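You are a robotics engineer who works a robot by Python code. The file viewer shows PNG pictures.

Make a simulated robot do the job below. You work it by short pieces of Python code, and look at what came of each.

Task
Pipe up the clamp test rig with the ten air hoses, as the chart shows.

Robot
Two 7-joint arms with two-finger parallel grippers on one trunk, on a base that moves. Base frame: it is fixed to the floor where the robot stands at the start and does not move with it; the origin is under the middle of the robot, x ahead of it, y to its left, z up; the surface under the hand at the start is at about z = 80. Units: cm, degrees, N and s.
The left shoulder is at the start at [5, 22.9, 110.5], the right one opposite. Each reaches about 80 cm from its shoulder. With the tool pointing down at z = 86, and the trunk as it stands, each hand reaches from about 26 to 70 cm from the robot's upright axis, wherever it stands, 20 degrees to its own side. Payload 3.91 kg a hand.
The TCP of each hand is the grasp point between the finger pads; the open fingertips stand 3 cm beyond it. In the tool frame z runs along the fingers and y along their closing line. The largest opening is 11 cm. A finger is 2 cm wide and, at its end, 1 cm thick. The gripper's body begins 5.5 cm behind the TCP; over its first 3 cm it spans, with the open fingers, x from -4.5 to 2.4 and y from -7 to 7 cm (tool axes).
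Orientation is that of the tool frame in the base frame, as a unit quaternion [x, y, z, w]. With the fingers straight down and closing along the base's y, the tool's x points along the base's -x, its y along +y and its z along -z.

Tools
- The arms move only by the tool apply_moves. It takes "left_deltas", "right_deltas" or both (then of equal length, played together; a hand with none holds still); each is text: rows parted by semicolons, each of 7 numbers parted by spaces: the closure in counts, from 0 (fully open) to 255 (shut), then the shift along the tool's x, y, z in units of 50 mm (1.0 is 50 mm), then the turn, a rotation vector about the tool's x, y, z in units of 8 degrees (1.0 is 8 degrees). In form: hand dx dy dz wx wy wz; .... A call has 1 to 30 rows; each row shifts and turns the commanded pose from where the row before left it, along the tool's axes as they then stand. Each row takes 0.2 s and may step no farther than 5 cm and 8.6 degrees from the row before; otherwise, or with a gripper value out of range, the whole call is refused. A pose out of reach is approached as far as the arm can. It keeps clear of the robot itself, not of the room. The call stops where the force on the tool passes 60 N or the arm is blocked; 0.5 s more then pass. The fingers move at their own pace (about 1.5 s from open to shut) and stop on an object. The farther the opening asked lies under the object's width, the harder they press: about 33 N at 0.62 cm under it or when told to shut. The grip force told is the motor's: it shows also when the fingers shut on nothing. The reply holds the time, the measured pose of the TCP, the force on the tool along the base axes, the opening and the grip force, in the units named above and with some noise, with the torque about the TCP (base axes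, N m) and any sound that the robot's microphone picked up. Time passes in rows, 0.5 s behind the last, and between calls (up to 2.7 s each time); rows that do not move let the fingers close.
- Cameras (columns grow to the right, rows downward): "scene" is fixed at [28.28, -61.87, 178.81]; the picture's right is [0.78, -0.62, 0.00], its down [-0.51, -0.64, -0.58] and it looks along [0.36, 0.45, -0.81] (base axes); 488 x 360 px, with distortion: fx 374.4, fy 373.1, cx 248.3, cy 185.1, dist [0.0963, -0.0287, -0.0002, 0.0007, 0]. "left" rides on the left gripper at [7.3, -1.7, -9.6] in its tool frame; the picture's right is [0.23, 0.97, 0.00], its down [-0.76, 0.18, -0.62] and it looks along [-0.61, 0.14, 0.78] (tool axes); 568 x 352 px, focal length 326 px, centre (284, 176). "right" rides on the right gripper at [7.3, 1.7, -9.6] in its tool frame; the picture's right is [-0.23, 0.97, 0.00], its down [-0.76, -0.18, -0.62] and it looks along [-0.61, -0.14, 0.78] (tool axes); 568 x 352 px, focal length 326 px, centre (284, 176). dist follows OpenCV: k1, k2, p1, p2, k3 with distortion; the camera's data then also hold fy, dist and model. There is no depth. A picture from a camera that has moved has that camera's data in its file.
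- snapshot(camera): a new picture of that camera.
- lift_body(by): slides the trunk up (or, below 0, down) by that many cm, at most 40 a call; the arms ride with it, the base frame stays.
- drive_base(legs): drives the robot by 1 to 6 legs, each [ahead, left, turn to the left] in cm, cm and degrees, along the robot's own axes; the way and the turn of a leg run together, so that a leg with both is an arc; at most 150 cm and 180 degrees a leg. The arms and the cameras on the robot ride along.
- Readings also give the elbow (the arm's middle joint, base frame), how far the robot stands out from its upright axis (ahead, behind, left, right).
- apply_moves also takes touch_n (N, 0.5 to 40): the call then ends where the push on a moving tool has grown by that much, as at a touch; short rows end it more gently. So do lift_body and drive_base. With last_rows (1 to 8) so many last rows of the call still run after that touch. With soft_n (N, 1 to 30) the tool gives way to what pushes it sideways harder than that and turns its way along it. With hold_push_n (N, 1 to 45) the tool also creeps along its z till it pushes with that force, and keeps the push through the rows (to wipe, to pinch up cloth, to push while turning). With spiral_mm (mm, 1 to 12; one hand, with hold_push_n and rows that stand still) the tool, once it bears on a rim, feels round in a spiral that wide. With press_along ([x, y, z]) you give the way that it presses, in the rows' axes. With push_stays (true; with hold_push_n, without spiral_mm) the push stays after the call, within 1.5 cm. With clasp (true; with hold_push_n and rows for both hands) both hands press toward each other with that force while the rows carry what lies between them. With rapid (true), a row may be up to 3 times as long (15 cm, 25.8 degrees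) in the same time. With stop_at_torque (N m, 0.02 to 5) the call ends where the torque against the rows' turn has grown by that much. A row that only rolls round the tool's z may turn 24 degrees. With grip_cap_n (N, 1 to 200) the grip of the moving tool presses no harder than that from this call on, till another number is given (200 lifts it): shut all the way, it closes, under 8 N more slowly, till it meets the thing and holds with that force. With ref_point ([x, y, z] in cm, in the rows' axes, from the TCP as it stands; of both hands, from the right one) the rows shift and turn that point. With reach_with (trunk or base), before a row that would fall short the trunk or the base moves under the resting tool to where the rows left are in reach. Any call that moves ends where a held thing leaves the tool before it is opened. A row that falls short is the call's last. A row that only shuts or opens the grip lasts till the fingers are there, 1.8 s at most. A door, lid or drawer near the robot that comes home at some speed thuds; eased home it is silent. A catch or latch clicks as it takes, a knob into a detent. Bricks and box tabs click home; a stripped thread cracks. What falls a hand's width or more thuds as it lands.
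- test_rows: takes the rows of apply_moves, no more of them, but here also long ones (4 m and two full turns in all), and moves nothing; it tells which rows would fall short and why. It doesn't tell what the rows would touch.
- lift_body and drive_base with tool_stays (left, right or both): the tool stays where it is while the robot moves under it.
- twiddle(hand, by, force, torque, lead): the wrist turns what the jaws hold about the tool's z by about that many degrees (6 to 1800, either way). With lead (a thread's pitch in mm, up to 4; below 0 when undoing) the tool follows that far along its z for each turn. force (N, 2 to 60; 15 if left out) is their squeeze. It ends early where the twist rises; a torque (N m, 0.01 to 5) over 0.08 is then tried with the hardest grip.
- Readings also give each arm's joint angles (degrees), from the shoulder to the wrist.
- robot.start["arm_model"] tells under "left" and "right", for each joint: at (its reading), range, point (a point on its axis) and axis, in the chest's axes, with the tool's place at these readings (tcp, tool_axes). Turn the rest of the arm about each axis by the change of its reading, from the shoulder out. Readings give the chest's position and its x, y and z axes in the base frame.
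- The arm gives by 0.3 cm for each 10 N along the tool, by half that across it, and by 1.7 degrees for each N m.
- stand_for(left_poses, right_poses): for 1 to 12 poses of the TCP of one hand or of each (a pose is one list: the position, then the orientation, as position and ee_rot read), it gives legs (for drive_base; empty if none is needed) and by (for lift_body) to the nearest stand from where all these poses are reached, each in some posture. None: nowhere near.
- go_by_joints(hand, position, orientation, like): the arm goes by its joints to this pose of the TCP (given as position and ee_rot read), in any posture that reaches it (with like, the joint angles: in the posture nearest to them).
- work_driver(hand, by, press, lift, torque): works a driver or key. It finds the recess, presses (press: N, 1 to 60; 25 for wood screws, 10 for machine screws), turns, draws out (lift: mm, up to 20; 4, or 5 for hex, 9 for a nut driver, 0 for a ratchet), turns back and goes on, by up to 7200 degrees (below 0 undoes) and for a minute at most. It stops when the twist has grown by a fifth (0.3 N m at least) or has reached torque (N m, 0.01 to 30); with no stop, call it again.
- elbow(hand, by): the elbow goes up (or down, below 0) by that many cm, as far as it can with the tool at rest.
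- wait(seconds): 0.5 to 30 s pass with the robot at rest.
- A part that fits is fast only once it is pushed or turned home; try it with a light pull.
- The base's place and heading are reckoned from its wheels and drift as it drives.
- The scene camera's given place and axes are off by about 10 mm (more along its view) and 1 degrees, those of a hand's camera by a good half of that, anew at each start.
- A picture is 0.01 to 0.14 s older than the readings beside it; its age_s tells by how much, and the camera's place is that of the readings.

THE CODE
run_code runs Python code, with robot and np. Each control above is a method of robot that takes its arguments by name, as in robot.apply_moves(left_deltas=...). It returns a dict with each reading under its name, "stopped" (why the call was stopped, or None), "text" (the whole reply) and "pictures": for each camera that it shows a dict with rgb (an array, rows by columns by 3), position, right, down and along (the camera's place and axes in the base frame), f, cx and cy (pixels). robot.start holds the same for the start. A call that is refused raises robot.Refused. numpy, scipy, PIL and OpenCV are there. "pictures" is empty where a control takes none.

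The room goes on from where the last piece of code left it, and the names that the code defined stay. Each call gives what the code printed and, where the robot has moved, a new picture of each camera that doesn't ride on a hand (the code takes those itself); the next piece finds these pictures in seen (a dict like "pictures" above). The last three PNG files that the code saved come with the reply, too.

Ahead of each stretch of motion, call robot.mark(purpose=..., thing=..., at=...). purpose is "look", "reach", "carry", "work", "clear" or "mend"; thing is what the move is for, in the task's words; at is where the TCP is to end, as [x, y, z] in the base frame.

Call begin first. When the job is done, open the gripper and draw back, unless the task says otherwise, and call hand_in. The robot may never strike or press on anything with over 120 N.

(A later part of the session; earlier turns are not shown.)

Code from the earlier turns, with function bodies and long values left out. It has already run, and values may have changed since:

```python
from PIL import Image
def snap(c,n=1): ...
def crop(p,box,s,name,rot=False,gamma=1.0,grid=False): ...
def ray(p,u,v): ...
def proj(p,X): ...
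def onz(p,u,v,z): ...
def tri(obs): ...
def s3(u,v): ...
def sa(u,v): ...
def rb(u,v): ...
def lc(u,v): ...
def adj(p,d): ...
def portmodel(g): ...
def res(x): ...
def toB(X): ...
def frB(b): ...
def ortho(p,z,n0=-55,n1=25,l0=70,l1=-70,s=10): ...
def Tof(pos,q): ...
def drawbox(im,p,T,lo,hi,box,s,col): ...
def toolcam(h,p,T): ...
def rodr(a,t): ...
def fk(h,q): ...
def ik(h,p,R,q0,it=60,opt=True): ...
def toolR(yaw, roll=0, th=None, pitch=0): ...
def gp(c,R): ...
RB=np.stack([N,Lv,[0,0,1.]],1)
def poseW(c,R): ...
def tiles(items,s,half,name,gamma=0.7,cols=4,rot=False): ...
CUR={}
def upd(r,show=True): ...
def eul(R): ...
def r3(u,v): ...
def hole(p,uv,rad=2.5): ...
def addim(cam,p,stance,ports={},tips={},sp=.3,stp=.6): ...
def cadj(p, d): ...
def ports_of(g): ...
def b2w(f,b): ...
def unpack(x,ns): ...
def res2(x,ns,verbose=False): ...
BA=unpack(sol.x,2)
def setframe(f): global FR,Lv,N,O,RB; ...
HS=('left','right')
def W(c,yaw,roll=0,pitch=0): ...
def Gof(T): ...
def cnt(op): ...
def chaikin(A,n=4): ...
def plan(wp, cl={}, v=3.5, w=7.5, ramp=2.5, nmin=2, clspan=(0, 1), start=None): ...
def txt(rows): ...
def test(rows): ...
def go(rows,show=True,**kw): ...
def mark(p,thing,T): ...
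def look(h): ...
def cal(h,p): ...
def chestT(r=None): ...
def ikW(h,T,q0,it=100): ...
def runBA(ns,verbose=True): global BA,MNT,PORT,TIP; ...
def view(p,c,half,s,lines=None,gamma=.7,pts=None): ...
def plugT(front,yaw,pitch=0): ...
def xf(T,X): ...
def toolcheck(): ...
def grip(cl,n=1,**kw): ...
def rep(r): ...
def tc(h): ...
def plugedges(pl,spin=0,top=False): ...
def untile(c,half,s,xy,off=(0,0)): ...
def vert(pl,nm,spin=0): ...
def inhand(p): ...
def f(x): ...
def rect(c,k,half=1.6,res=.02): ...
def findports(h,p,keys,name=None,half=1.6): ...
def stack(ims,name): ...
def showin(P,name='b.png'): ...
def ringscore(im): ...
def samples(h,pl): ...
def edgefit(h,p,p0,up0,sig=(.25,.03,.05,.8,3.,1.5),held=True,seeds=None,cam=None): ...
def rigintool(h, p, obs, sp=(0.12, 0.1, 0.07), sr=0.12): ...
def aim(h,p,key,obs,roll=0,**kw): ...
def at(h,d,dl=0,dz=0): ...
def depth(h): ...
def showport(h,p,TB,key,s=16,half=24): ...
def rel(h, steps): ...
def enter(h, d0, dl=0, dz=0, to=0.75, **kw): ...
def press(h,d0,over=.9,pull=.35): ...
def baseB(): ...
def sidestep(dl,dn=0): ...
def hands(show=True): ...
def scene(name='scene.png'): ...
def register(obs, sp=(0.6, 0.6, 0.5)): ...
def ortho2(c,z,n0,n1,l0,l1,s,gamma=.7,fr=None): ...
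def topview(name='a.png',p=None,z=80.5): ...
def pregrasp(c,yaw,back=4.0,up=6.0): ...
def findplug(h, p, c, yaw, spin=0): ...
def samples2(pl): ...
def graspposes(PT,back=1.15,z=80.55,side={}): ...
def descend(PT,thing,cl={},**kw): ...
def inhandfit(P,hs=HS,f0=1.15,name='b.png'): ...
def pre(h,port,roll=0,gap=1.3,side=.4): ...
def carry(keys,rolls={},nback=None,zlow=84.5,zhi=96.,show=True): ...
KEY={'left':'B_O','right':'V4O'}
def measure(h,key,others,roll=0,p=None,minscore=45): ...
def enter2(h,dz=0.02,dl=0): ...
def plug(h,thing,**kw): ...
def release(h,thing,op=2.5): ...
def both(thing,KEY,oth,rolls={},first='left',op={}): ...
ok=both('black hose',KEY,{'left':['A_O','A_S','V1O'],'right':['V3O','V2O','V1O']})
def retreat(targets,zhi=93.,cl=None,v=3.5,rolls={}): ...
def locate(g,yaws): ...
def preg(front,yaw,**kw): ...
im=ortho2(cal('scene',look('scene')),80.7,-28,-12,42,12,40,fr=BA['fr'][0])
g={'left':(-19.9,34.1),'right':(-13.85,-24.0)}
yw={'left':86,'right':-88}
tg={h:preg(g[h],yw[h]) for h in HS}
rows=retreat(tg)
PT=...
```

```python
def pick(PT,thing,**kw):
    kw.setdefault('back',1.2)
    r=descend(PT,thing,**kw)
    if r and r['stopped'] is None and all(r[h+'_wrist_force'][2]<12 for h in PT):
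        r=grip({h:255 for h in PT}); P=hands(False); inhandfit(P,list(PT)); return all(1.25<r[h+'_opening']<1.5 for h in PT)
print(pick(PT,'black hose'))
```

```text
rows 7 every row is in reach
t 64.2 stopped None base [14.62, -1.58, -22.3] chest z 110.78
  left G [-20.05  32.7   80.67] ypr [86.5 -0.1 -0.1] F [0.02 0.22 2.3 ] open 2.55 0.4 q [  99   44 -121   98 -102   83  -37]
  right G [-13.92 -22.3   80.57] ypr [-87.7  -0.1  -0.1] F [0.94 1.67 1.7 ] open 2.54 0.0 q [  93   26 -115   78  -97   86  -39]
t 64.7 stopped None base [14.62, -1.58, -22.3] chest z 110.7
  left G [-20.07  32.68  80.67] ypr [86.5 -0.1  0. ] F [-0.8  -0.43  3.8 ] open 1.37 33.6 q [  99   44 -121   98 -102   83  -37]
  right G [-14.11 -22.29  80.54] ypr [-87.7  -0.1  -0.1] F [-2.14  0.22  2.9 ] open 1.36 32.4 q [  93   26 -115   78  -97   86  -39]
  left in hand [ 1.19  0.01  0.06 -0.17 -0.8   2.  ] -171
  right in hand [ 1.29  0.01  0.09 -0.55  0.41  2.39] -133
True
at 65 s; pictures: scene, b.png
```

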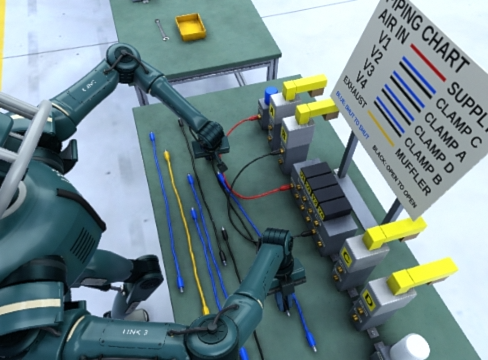

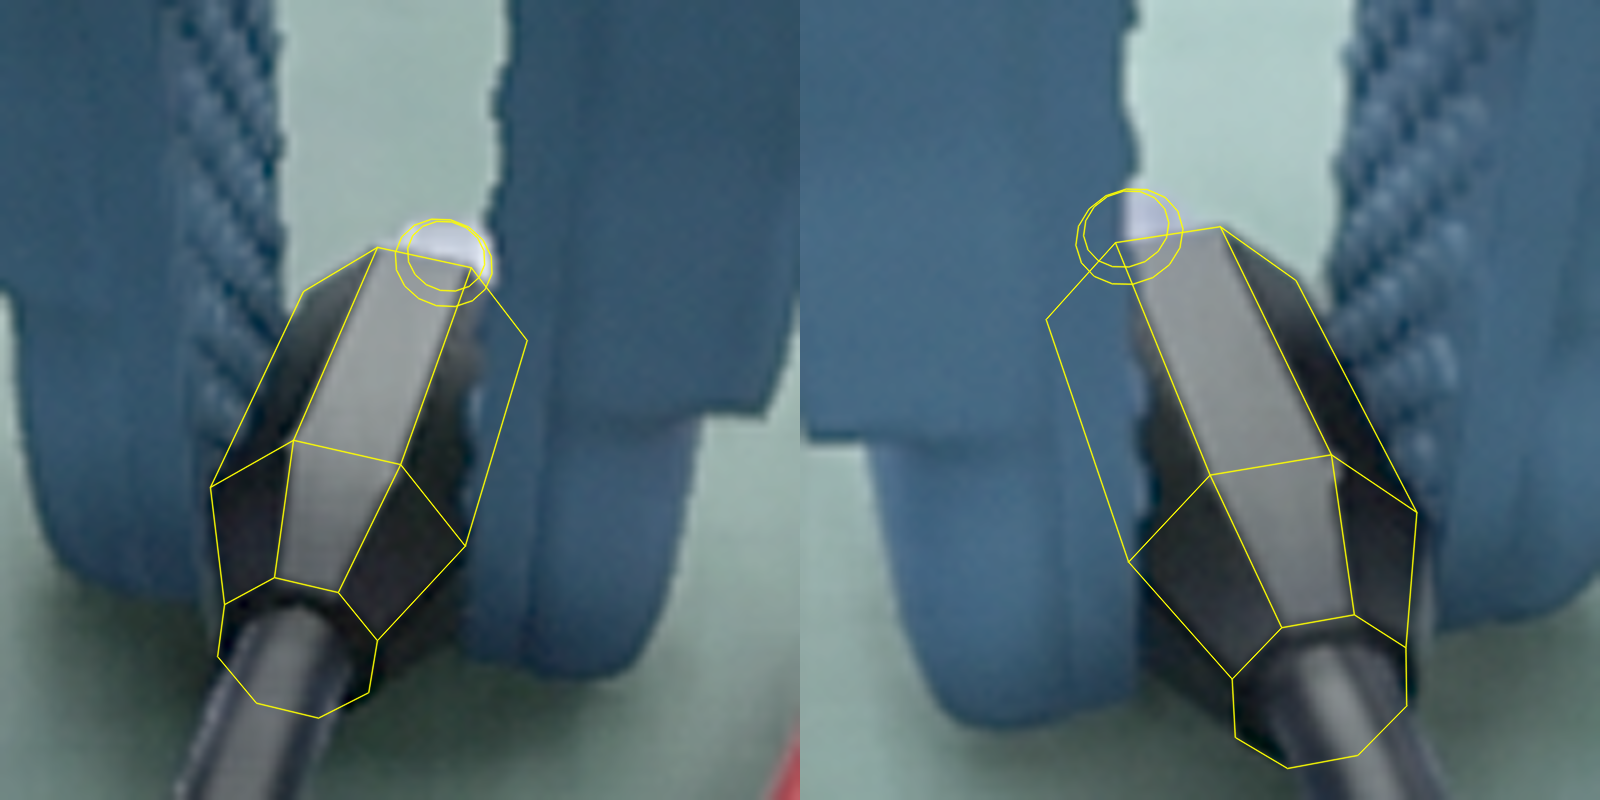

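```python
def carry(keys,rolls={},pull=None,zlow=84.5,zhi=96.,show=True,span=None,nb=None):
    wp={}; g0={h:Gof(CUR[h]) for h in HS}; T1={h:pre(h,keys[h],rolls.get(h,0),side=.4 if h=='left' else .55) for h in HS}; g1={h:Gof(T1[h]) for h in HS}
    mid0=(g0['left'][1]+g0['right'][1])/2; mid1=(g1['left'][1]+g1['right'][1])/2; s0=(span or (g0['left'][1]-g0['right'][1]))/2; s1=(g1['left'][1]-g1['right'][1])/2
    for h in HS:
        sg=1 if h=='left' else -1; y0=eul(CUR[h][:3,:3])[0]; ro=rolls.get(h,0)
        L=lambda fm,s: mid0+(mid1-mid0)*fm+sg*s
        if pull is not None:
            n0=pull; w=[W((g0[h][0]+.45*(pull-g0[h][0]),L(0,s0-.1),zlow-1),(y0+sg*90)/2),W((pull,L(0,s0),zlow+1),sg*90)]
        else:
            n0=g0[h][0] if nb is None else nb; w=[W((n0,L(0,s0-.2),zlow),y0)]
        nm=(n0-7)/2
        wp[h]=w+[W((n0+.5,L(.15,s0-1.5),zhi-4),sg*78),W((nm,L(.6,(s0+s1)/2-.5),zhi+1),sg*42,ro*.3),W((-7,L(1,s1),max(zhi-1,g1[h][2]+4)),sg*4,ro*.9),W((g1[h][0]-1.3,g1[h][1],g1[h][2]+.6),0,ro),T1[h]]
    rows,ps=plan(wp,v=3.5)
    if show:
        for a,b in list(zip(ps['left'],ps['right']))[::2]: print(Gof(a),eul(a[:3,:3])[[0,2]].round(),Gof(b),eul(b[:3,:3])[[0,2]].round(),np.linalg.norm(Gof(a)-Gof(b)).round(1))
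    return rows,T1
KEY={'left':'V1O','right':'C_O'}
rows,T1=carry(KEY,pull=-27,span=55.4)
if test(rows):
    mark('carry','black hose',T1['left']); r=go(rows); P=hands(); Sx=scene()
```

```text
[-20.4   32.69  80.96] [87.  0.] [-14.71 -22.31  80.84] [-88.  -0.] 55.3
[-23.02  32.78  83.22] [88.  0.] [-19.6  -22.4   83.19] [-89.  -0.] 55.3
[-26.34  32.57  85.78] [89. -0.] [-25.81 -22.52  85.78] [-89.  -0.] 55.1
[-25.83  29.2   91.24] [77. -0.] [-25.83 -22.71  91.24] [-77.  -0.] 51.9
[-22.46  24.51  94.11] [63. -0.] [-22.46 -22.47  94.11] [-63.  -0.] 47.0
[-18.64  19.75  95.76] [48. -0.] [-18.64 -22.06  95.76] [-48.  -0.] 41.8
[-14.81  15.1   96.29] [34. -0.] [-14.81 -21.49  96.29] [-34.   0.] 36.6
[-10.97  10.57  95.74] [19. -0.] [-10.98 -20.77  95.77] [-19.  -0.] 31.3
[-7.13  6.5  92.83] [5. 0.] [ -7.15 -20.09  94.02] [-5.  0.] 26.6
[-5.33  5.87 86.41] [1. 0.] [ -5.42 -19.98  90.87] [-1.  0.] 26.2
[-3.87  5.87 84.29] [-0.  0.] [ -3.97 -19.98  89.57] [0. 0.] 26.4
rows 21 every row is in reach
t 69.5 stopped None base [14.62, -1.58, -22.3] chest z 110.32
  left G [-3.93  5.85 84.02] ypr [ 0.  -0.3 -0.1] F [-0.48 -0.95 -0.1 ] open 1.37 32.4 q [  93   11 -109   66 -101   62 -118]
  right G [ -3.91 -19.89  89.57] ypr [-0.1 -0.2  0.1] F [ 0.02  0.22 -0.4 ] open 1.36 32.8 q [ 100   34 -107   78  -97   63 -133]
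at 70 s; pictures: scene, left.png, right.png, scene.png
```

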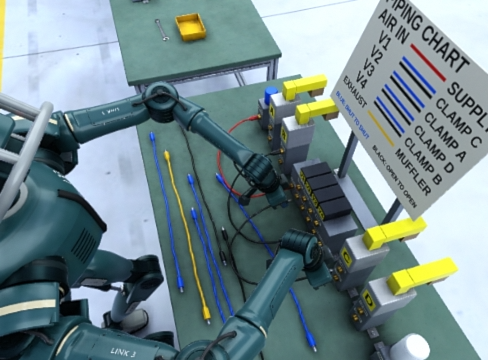

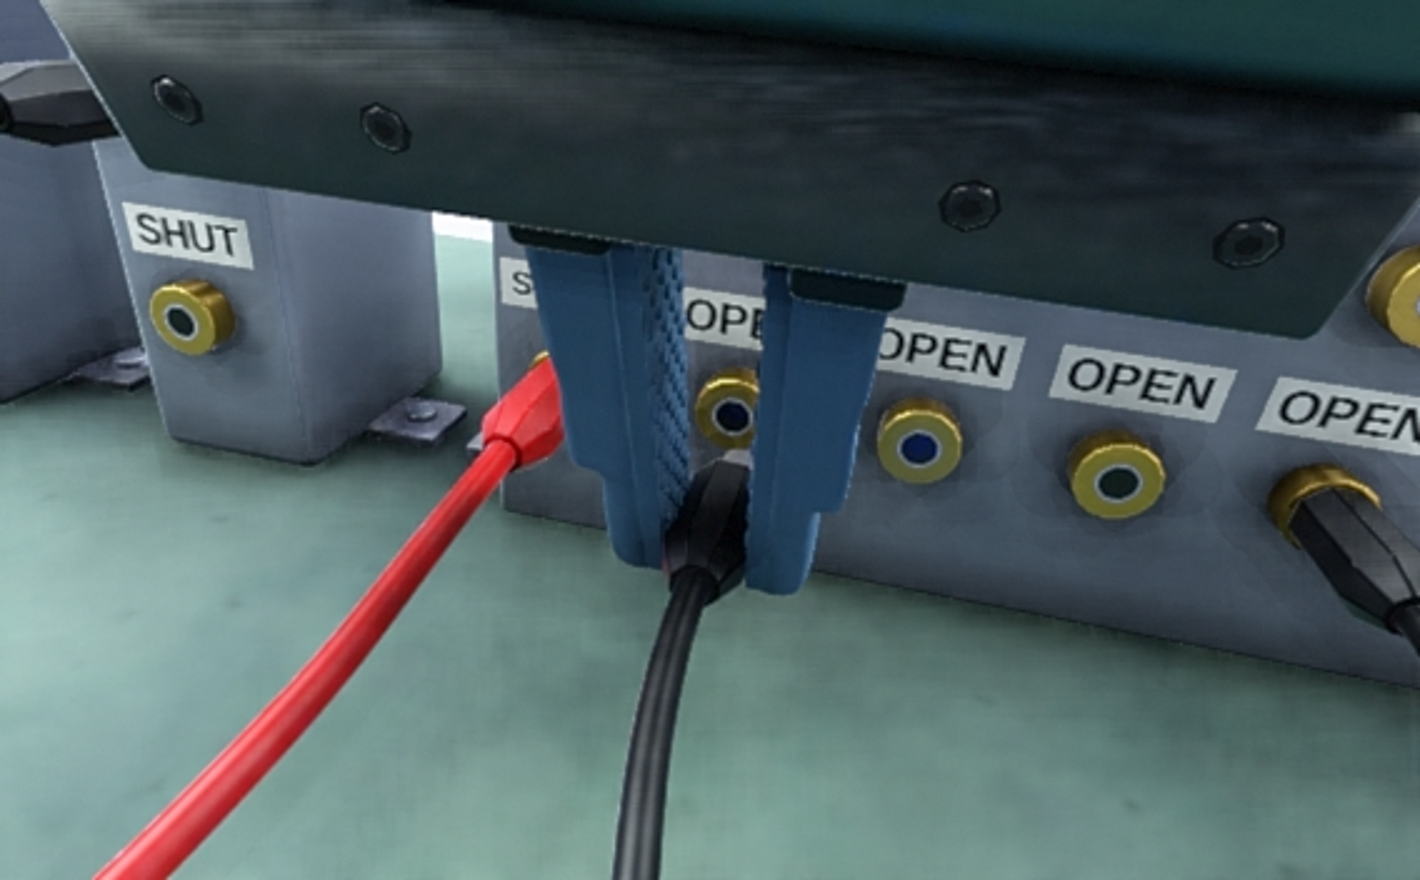

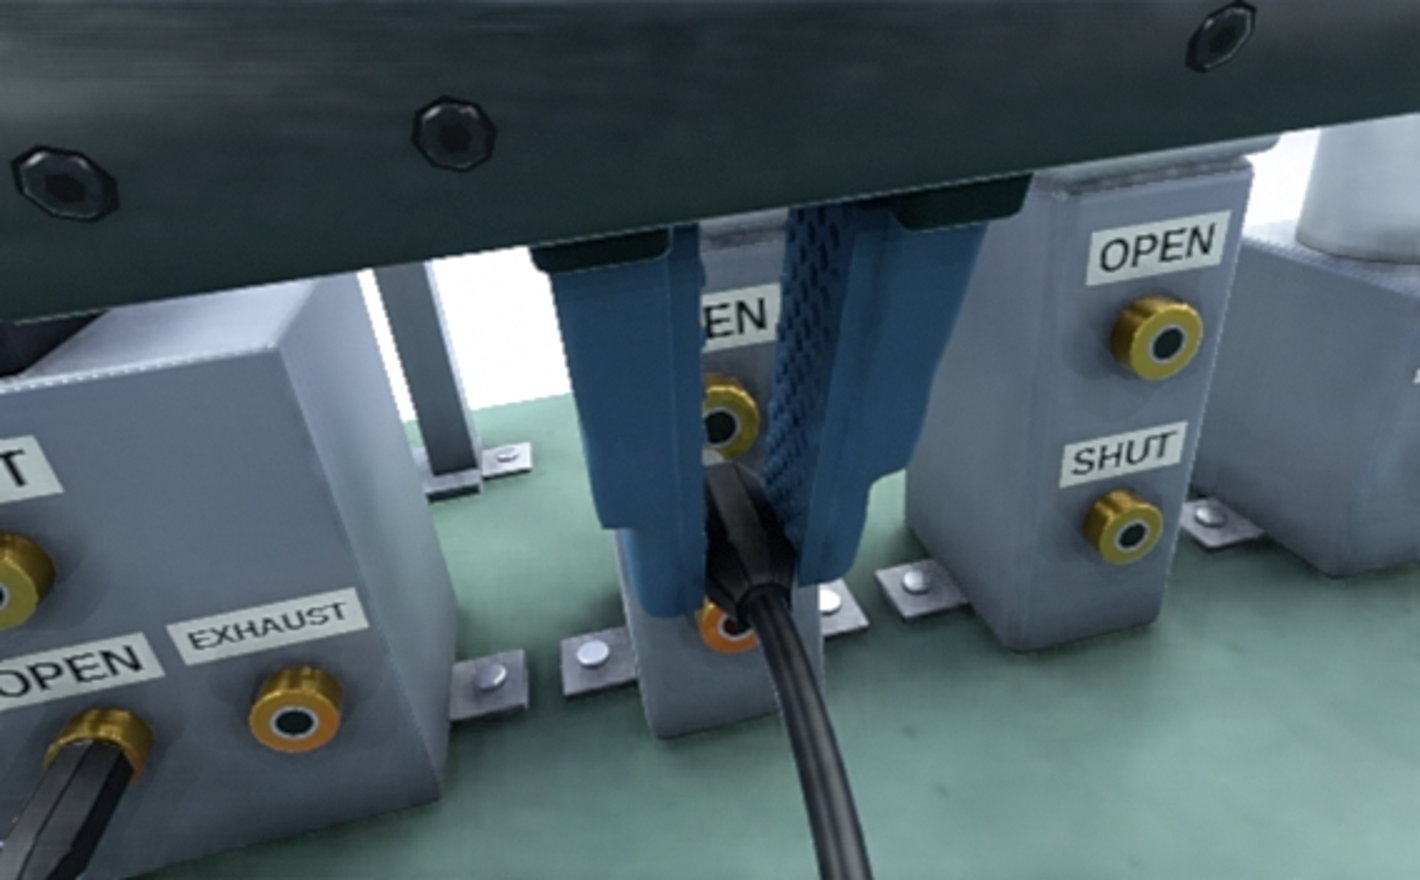

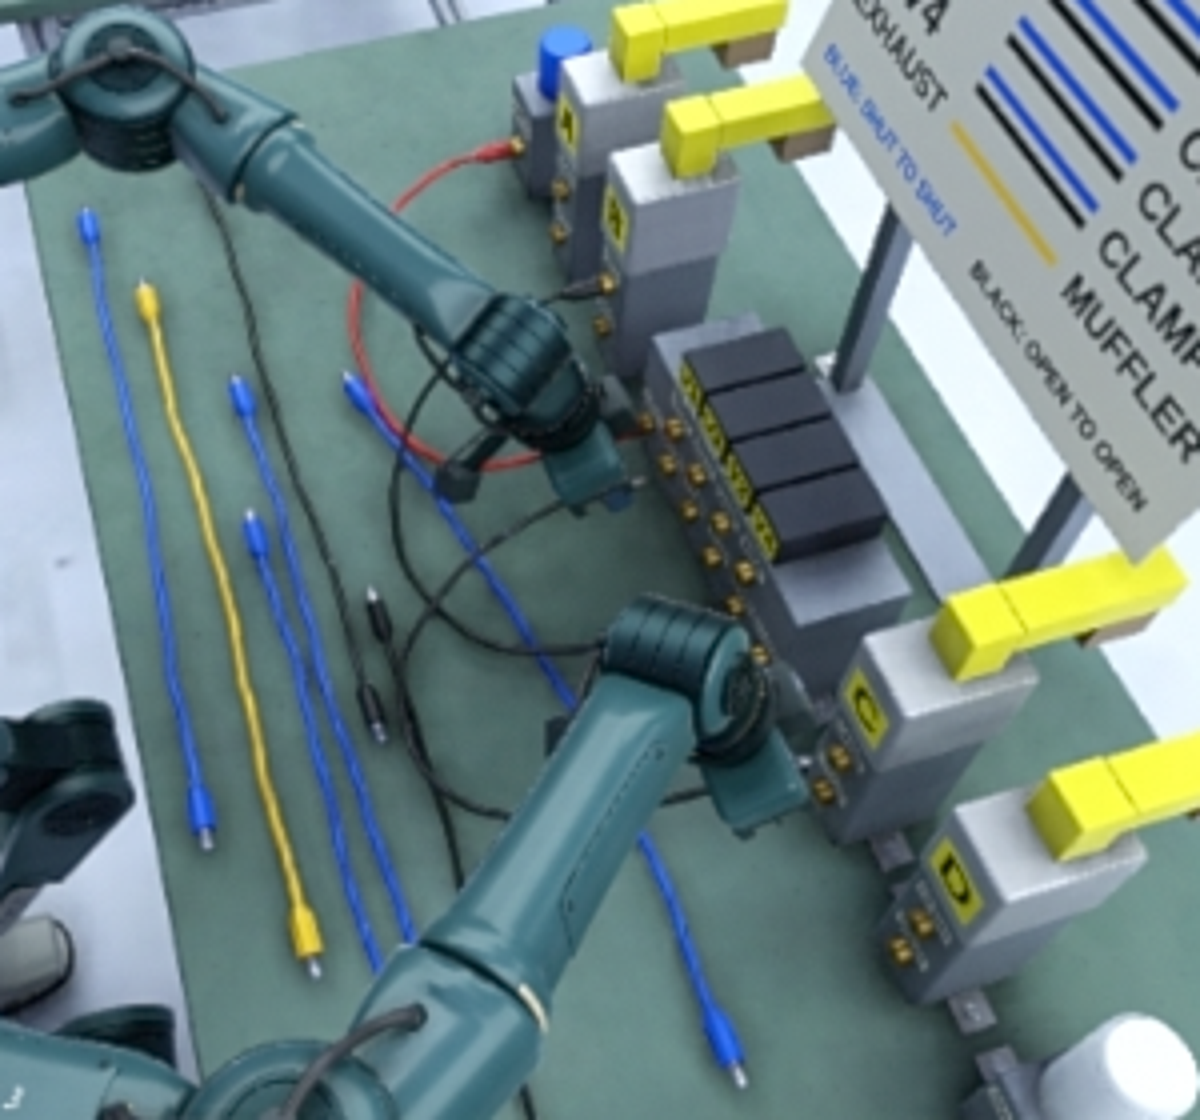

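```python
ok=both('black hose',KEY,{'left':['V2O','V3O','B_S'],'right':['D_O','D_S','EXH']}); print(ok)
```

```text
left V1O offset l,z [-0.04  0.06] score 68
  left V2O offset l,z [-0.06  0.06] score 77
  left V3O offset l,z [-0.08  0.06] score 89
  left B_S offset l,z [-0.14  0.06] score 113
  left fit [-0.02  0.02 -0.04 -0.    0.13 -0.  ] res px [-0.5 -0.1 -0.1 -0.   0.3  0.1  0.2  0. ]
  left V1O tip from port (n,l,z) [-1.36 -0.42 -0.37] axis [ 1.   -0.   -0.02]
t 71.5 stopped None base [14.62, -1.58, -22.3] chest z 110.32
  left G [-2.07  6.4  84.41] ypr [ 0.1 -0.2 -0.1] F [-5.32  1.41 -0.9 ] open 1.37 32.2 q [  92    9 -108   59  -99   62 -124]
  right G [ -3.92 -19.94  89.66] ypr [-0.2 -0.2  0.2] F [ 0.62 -0.72 -0.5 ] open 1.36 33.1 q [ 100   35 -107   78  -97   63 -133]
  depth [0.5  0.13 0.02]
t 73.7 stopped None base [14.64, -1.59, -22.3] chest z 110.43
  left G [-1.32  6.34 84.39] ypr [-0.1  0.4 -0. ] F [ 4.46 -0.36 -1.1 ] open 1.37 33.6 q [  92    9 -108   58  -99   61 -124]
  right G [ -3.82 -19.99  89.55] ypr [ 0.1 -0.3  0.1] F [ 0.37  0.15 -0.9 ] open 1.35 33.0 q [ 100   35 -107   78  -97   63 -133]
   ['heard: snap']
  depth [1.25 0.06 0.02] latched True
  right C_O offset l,z [-0.04  0.  ] score 48
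  right D_O offset l,z [0.06 0.  ] score 92
  right D_S offset l,z [0.08 0.06] score 89
  right EXH offset l,z [-0.06  0.04] score 115
  right fit [-0.08  0.07  0.04 -0.01 -0.11 -0.02] res px [ 0.4  0.1 -0.   0.1 -0.2 -0.2 -0.2  0. ]
  right C_O tip from port (n,l,z) [-1.24  0.59 -0.07] axis [ 1.   -0.01  0.  ]
t 76.8 stopped None base [14.62, -1.58, -22.3] chest z 110.4
  left G [-1.41  6.3  84.48] ypr [-0.1  0.4 -0. ] F [-0.37  0.39 -0.4 ] open 2.47 0.0 q [  92    9 -108   58  -99   61 -125]
  right G [ -2.07 -20.54  89.78] ypr [ 0.5  0.2 -0.1] F [-4.24  1.42  1.  ] open 1.35 32.9 q [  98   33 -106   72  -96   62 -138]
  depth [0.56 0.03 0.16]
t 79.1 stopped None base [14.64, -1.59, -22.2] chest z 110.34
  left G [-1.3   6.21 84.3 ] ypr [-0.2  0.2 -0. ] F [-0.41 -0.6   0.4 ] open 2.47 0.0 q [  92    9 -108   58  -99   61 -125]
  right G [ -1.31 -20.55  89.63] ypr [ 0.6  1.  -0.3] F [ 9.49  0.27 -1.2 ] open 1.35 32.9 q [  98   33 -106   72  -96   62 -138]
   ['heard: snap']
  depth [1.31 0.03 0.04] latched True
True
at 81 s; pictures: scene, a.png, b.png
```

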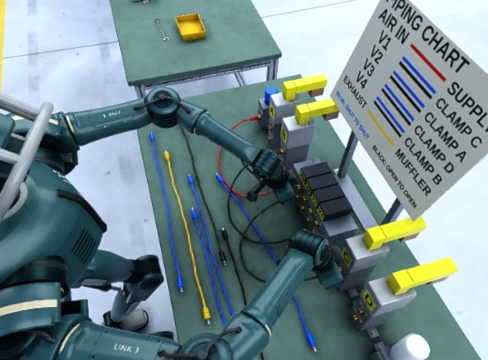

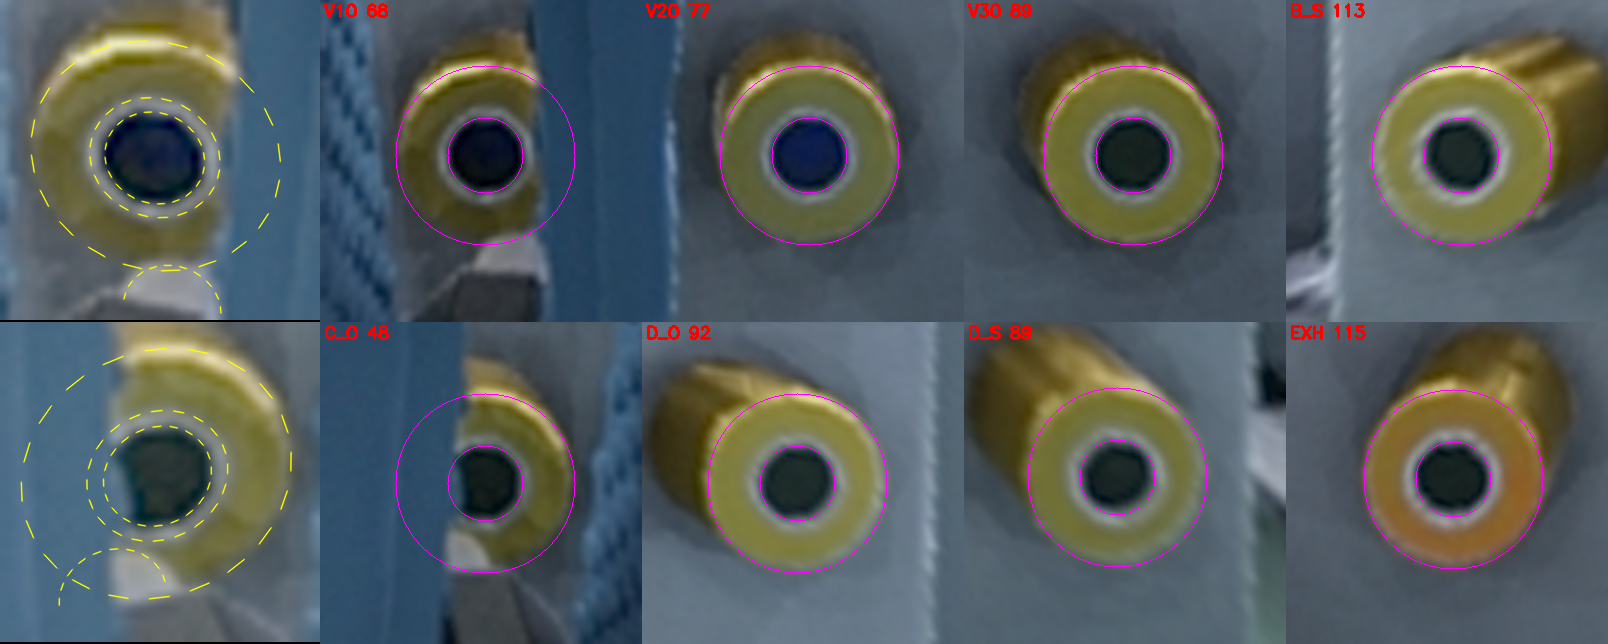

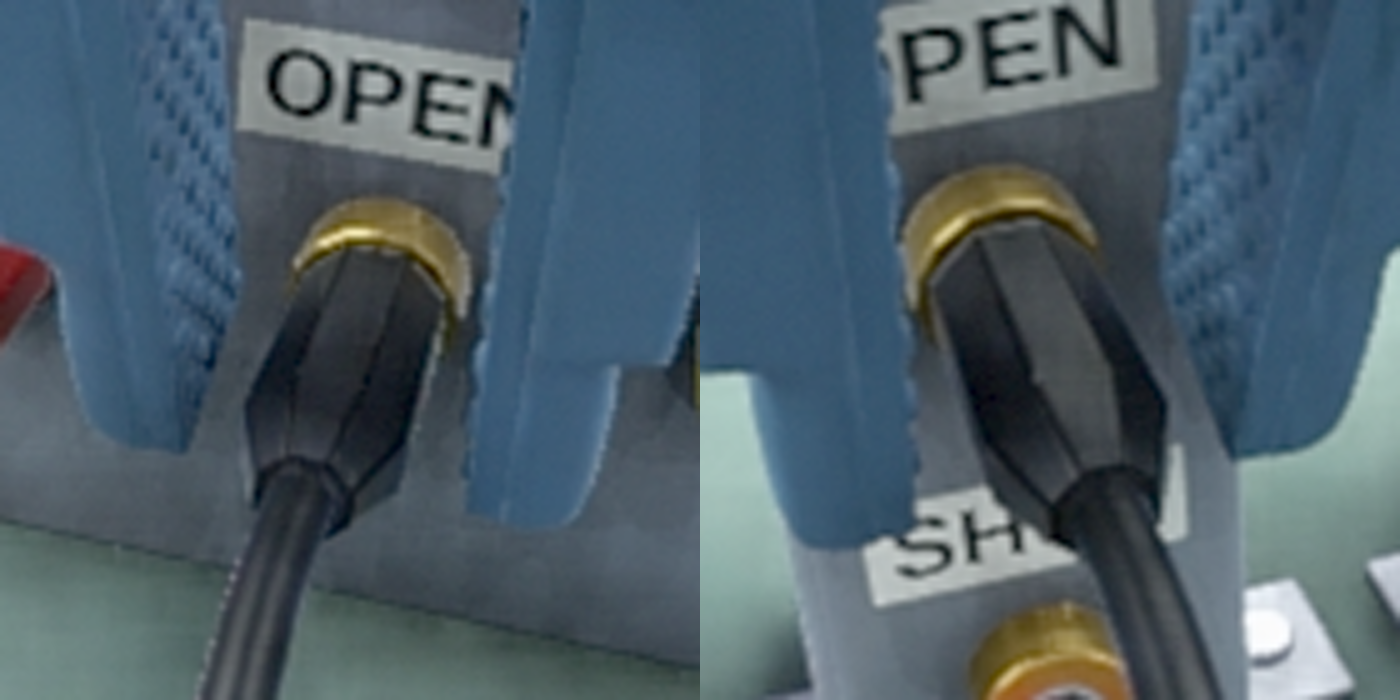

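```python
topview('c.png')
im=ortho2(cal('scene',look('scene')),80.7,-28,-12,42,12,40,fr=BA['fr'][0]); Image.fromarray(im).save('a.png')
```

```text
at 81 s; pictures: c.png, a.png
```

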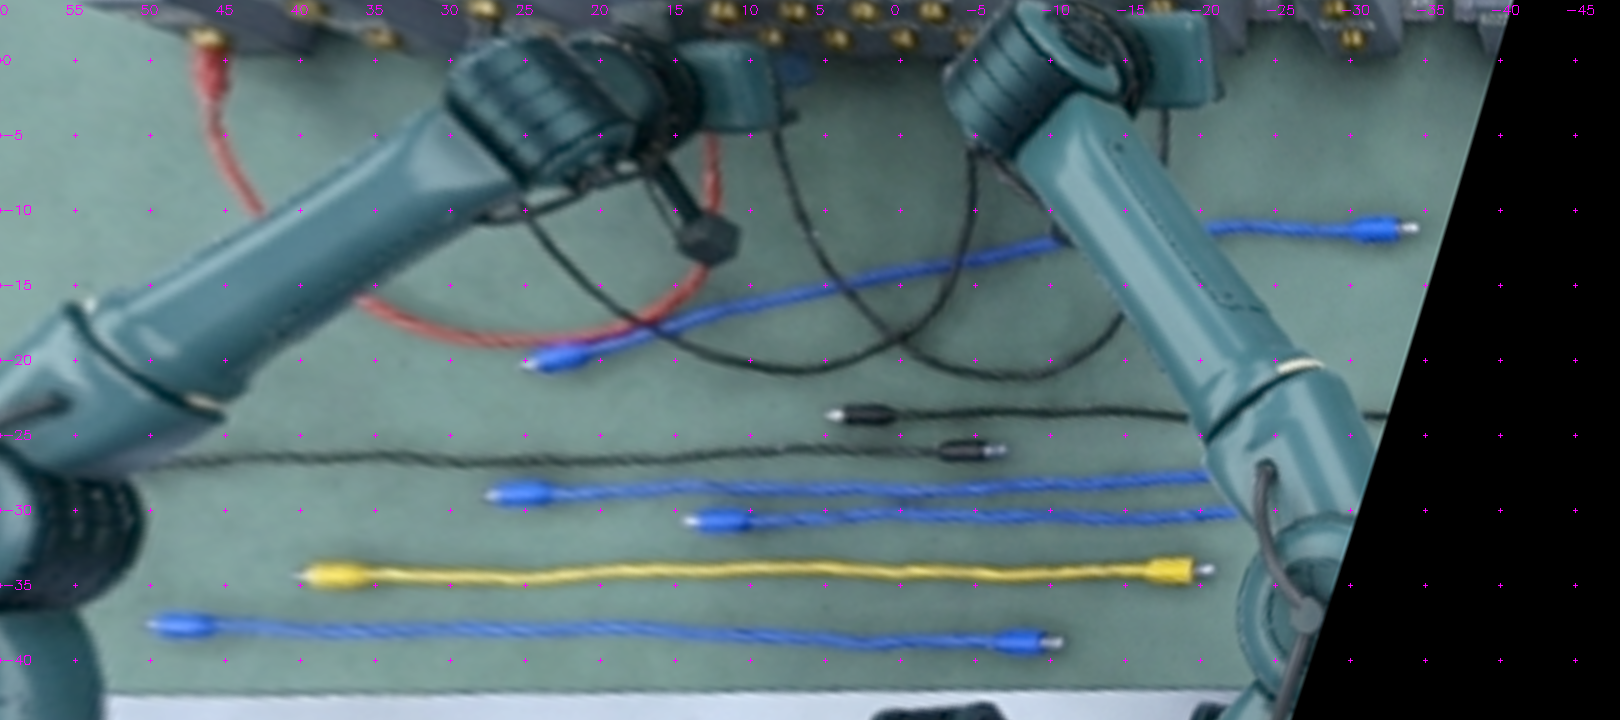

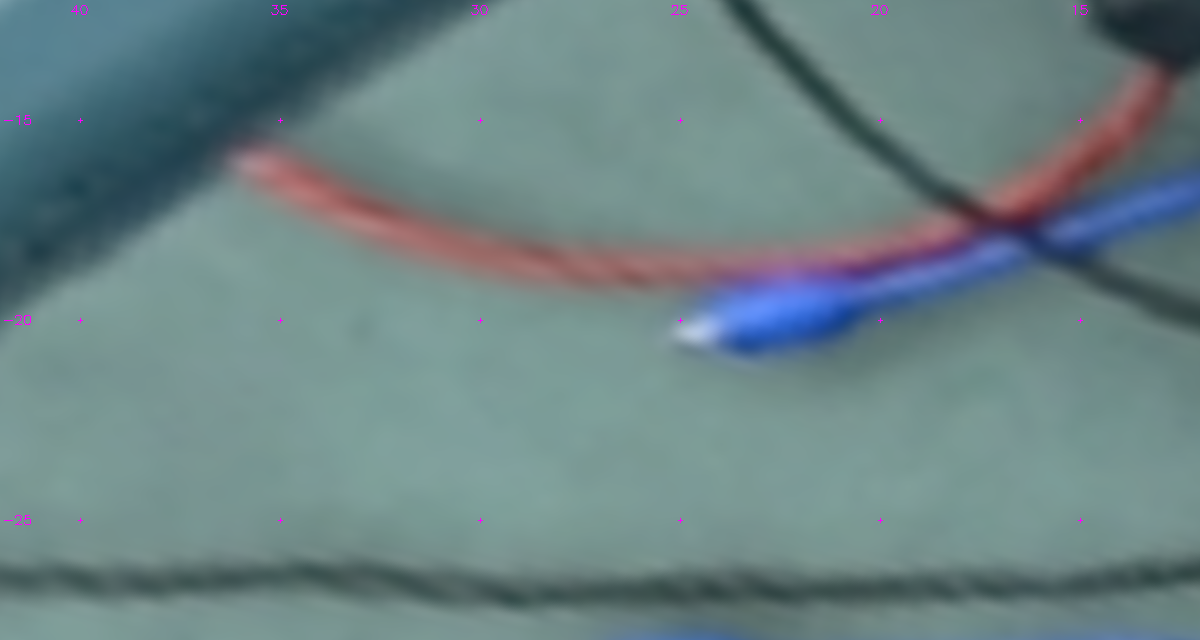

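```python
g={'left':(-19.9,24.1),'right':(-10.9,-33.3)}; yw={'left':102,'right':-92}
tg={'left':preg(g['left'],102,back=2.5,up=6.5),'right':pregrasp((-10.9,-32.1),-62,back=3.5,up=6.5)}; rows=retreat(tg,cl={'left':cnt(2.6),'right':cnt(4.0)},zhi=94)
if test(rows):
    mark('reach','blue hose',tg['left']); r=go(rows); P,PT=locate(g,yw)
    Image.fromarray(ortho2(cal('left',P['left']),80.4,-25,-13,36,16,60)).save('c.png')
```

```text
rows 18 every row is in reach
t 84.7 stopped None base [14.62, -1.58, -22.3] chest z 110.38
  left G [-19.43  20.53  87.24] ypr [102.5   0.1  -0. ] F [ 0.09 -0.5   0.3 ] open 2.56 0.1 q [ 102   25 -112   88  -86   96  -18]
  right G [-13.06 -29.06  87.19] ypr [-62.2  -0.3   0.6] F [-0.3  0.2  0.2] open 3.95 0.0 q [ 102   41 -114   91 -103   83  -67]
  left plug front [-19.6   23.72 104.04   0.11] score -132
  right plug front [-10.99 -33.22 -89.5    1.18] score -132
at 85 s; pictures: scene, a.png, b.png, c.png
```

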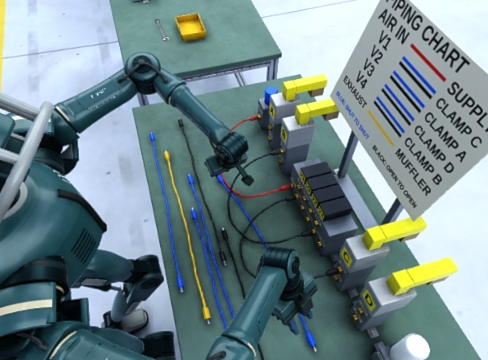

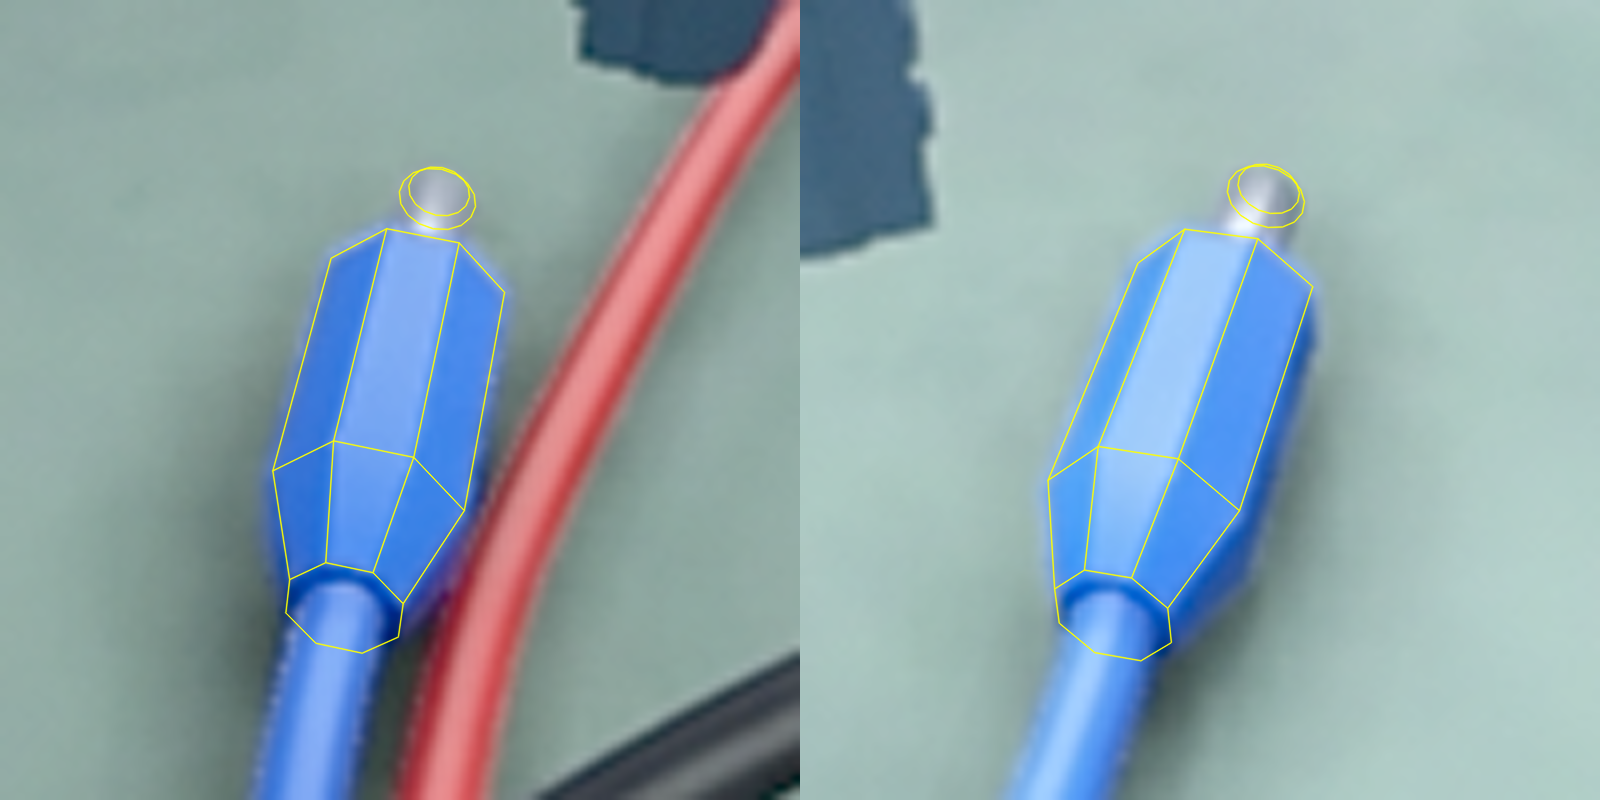

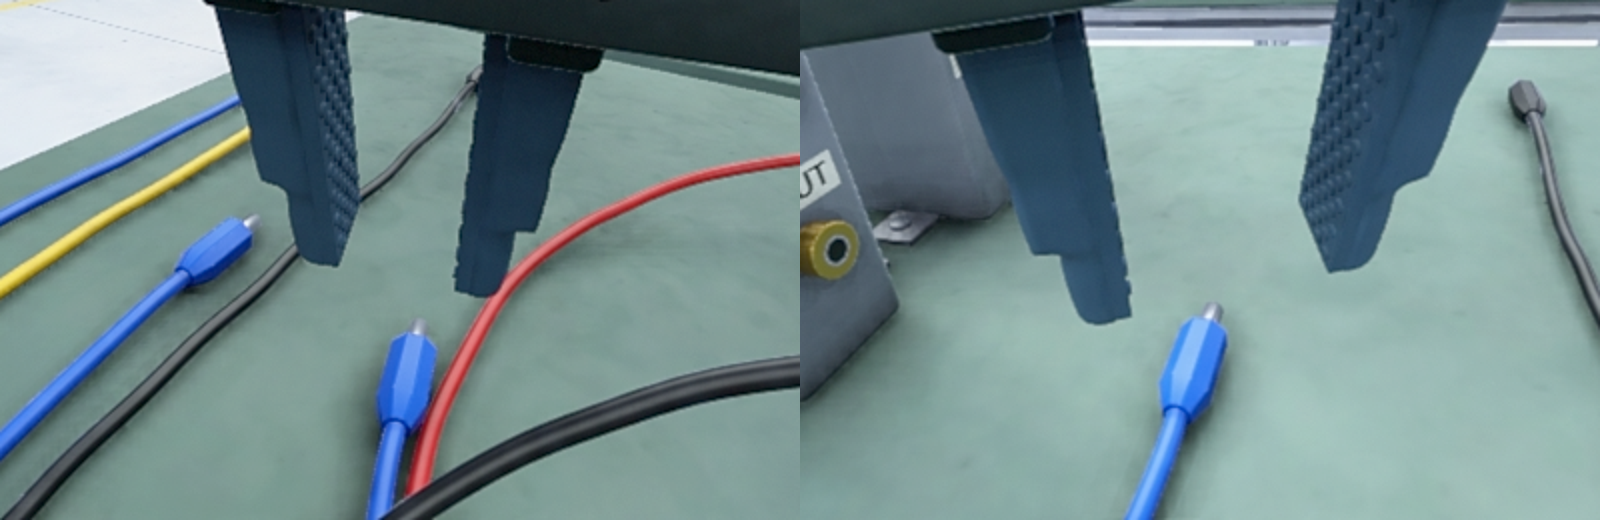

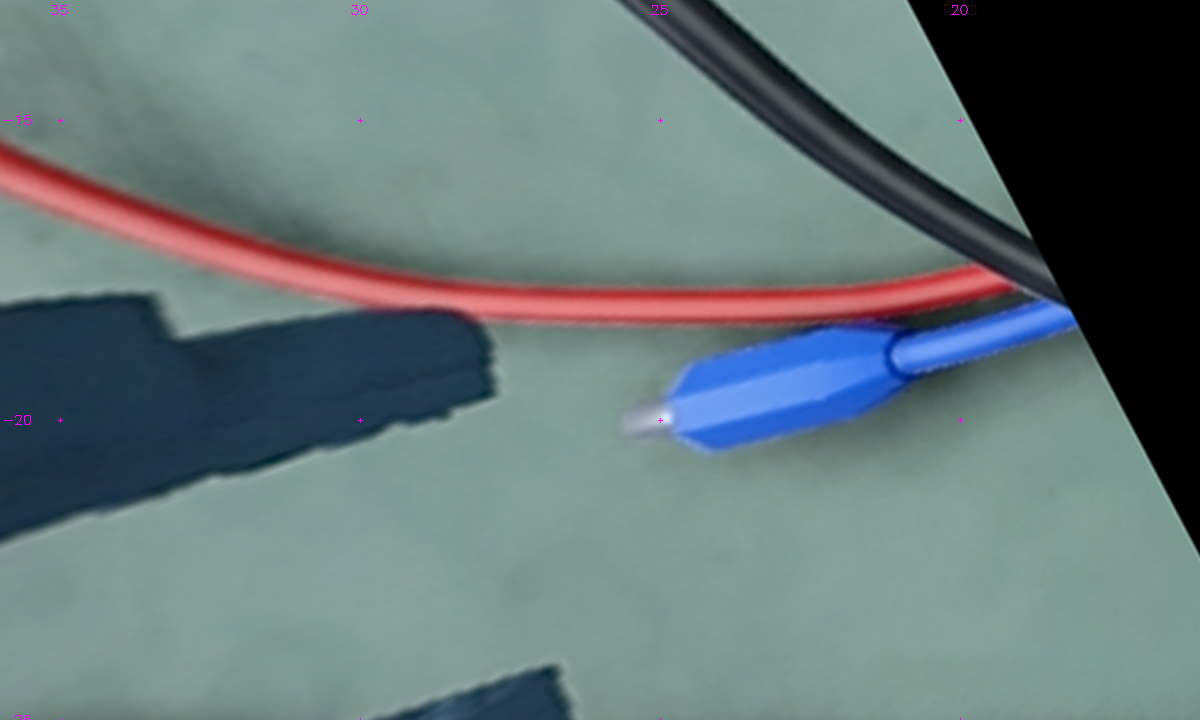

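```python
GP=graspposes(PT,back=1.2); gl,yl=GP['left']; gr,yr=GP['right']
a=np.radians(yl); ax=np.array([np.cos(a),np.sin(a),0]); sd=np.array([-np.sin(a),np.cos(a),0])
gl=gl+.27*sd; land=gl+4.8*ax; print(gl,land,gr)
up=lambda g,z: np.array([g[0],g[1],z])
rows1,ps=plan({'left':[W(up(land,83.2),yl),W(up(land,80.72),yl)],'right':[W(up(gr,85.5)+[-.8,1.4,0],-62),W(up(gr,83.6)+[-.3,.5,0],-62)]},v=2.0)
st1={h:ps[h][-1] for h in HS}
rows2,ps=plan({'left':[W(up(gl+.8*ax,80.7),yl),W(up(gl,80.55),yl)],'right':[W(up(gr,81.4),-62),W(up(gr,80.55),-62)]},v=1.2,start=st1,ramp=2)
rows={h:rows1[h]+rows2[h] for h in HS}
if test(rows):
    mark('reach','blue hose',ps['left'][-1]); r=go(rows); P=hands(False)
    stack([np.hstack([view(P[h],proj(tc(h),[0,0,2.2]),90,4,gamma=.6) for h in HS])],'a.png')
```

```text
[-19.88  22.62  80.55] [-21.05  27.28  80.55] [-11.06 -32.03  80.55]
rows 15 every row is in reach
t 88.2 stopped None base [14.62, -1.58, -22.3] chest z 110.74
  left G [-19.76  22.91  81.06] ypr [104.4   0.8   0.9] F [-1.33  8.63 12.5 ] open 2.58 1.1 q [  95   27 -116   87  -92   91  -16]
  right G [-11.27 -31.87  80.72] ypr [-62.2  -0.1  -0.1] F [ 0.15 -0.91  0.4 ] open 3.95 0.1 q [  94   40 -116   82 -108   74  -70]
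at 88 s; pictures: scene, a.png
```

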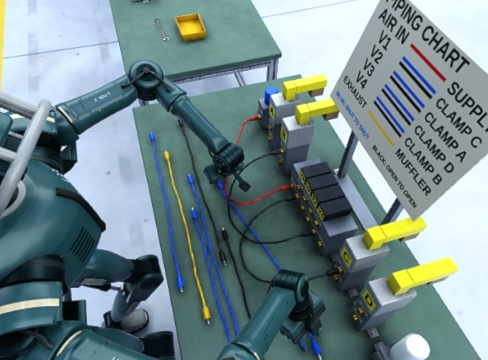

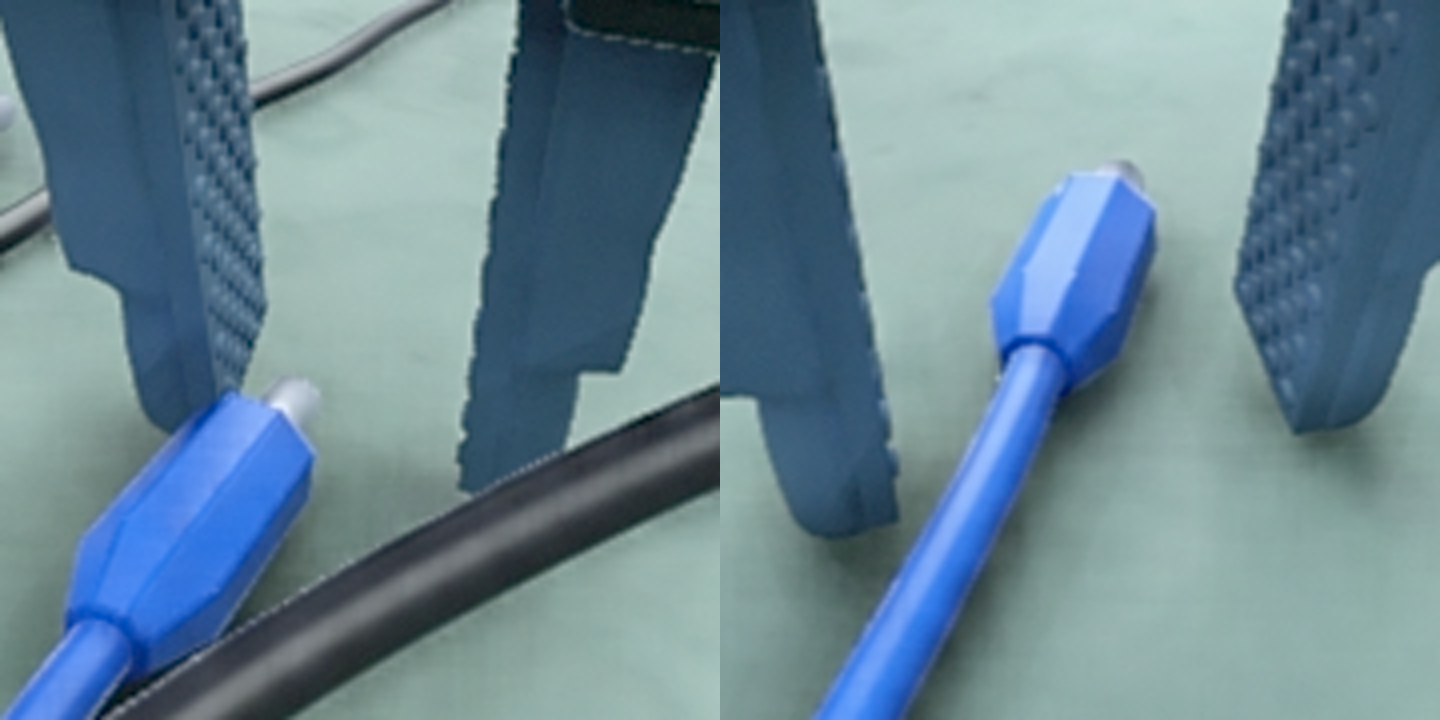

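```python
P=hands(); p=look('scene'); crop(p,(190,110,300,220),10,'scene.png',gamma=.7)
```

```text
at 88 s; pictures: left.png, right.png, scene.png
```

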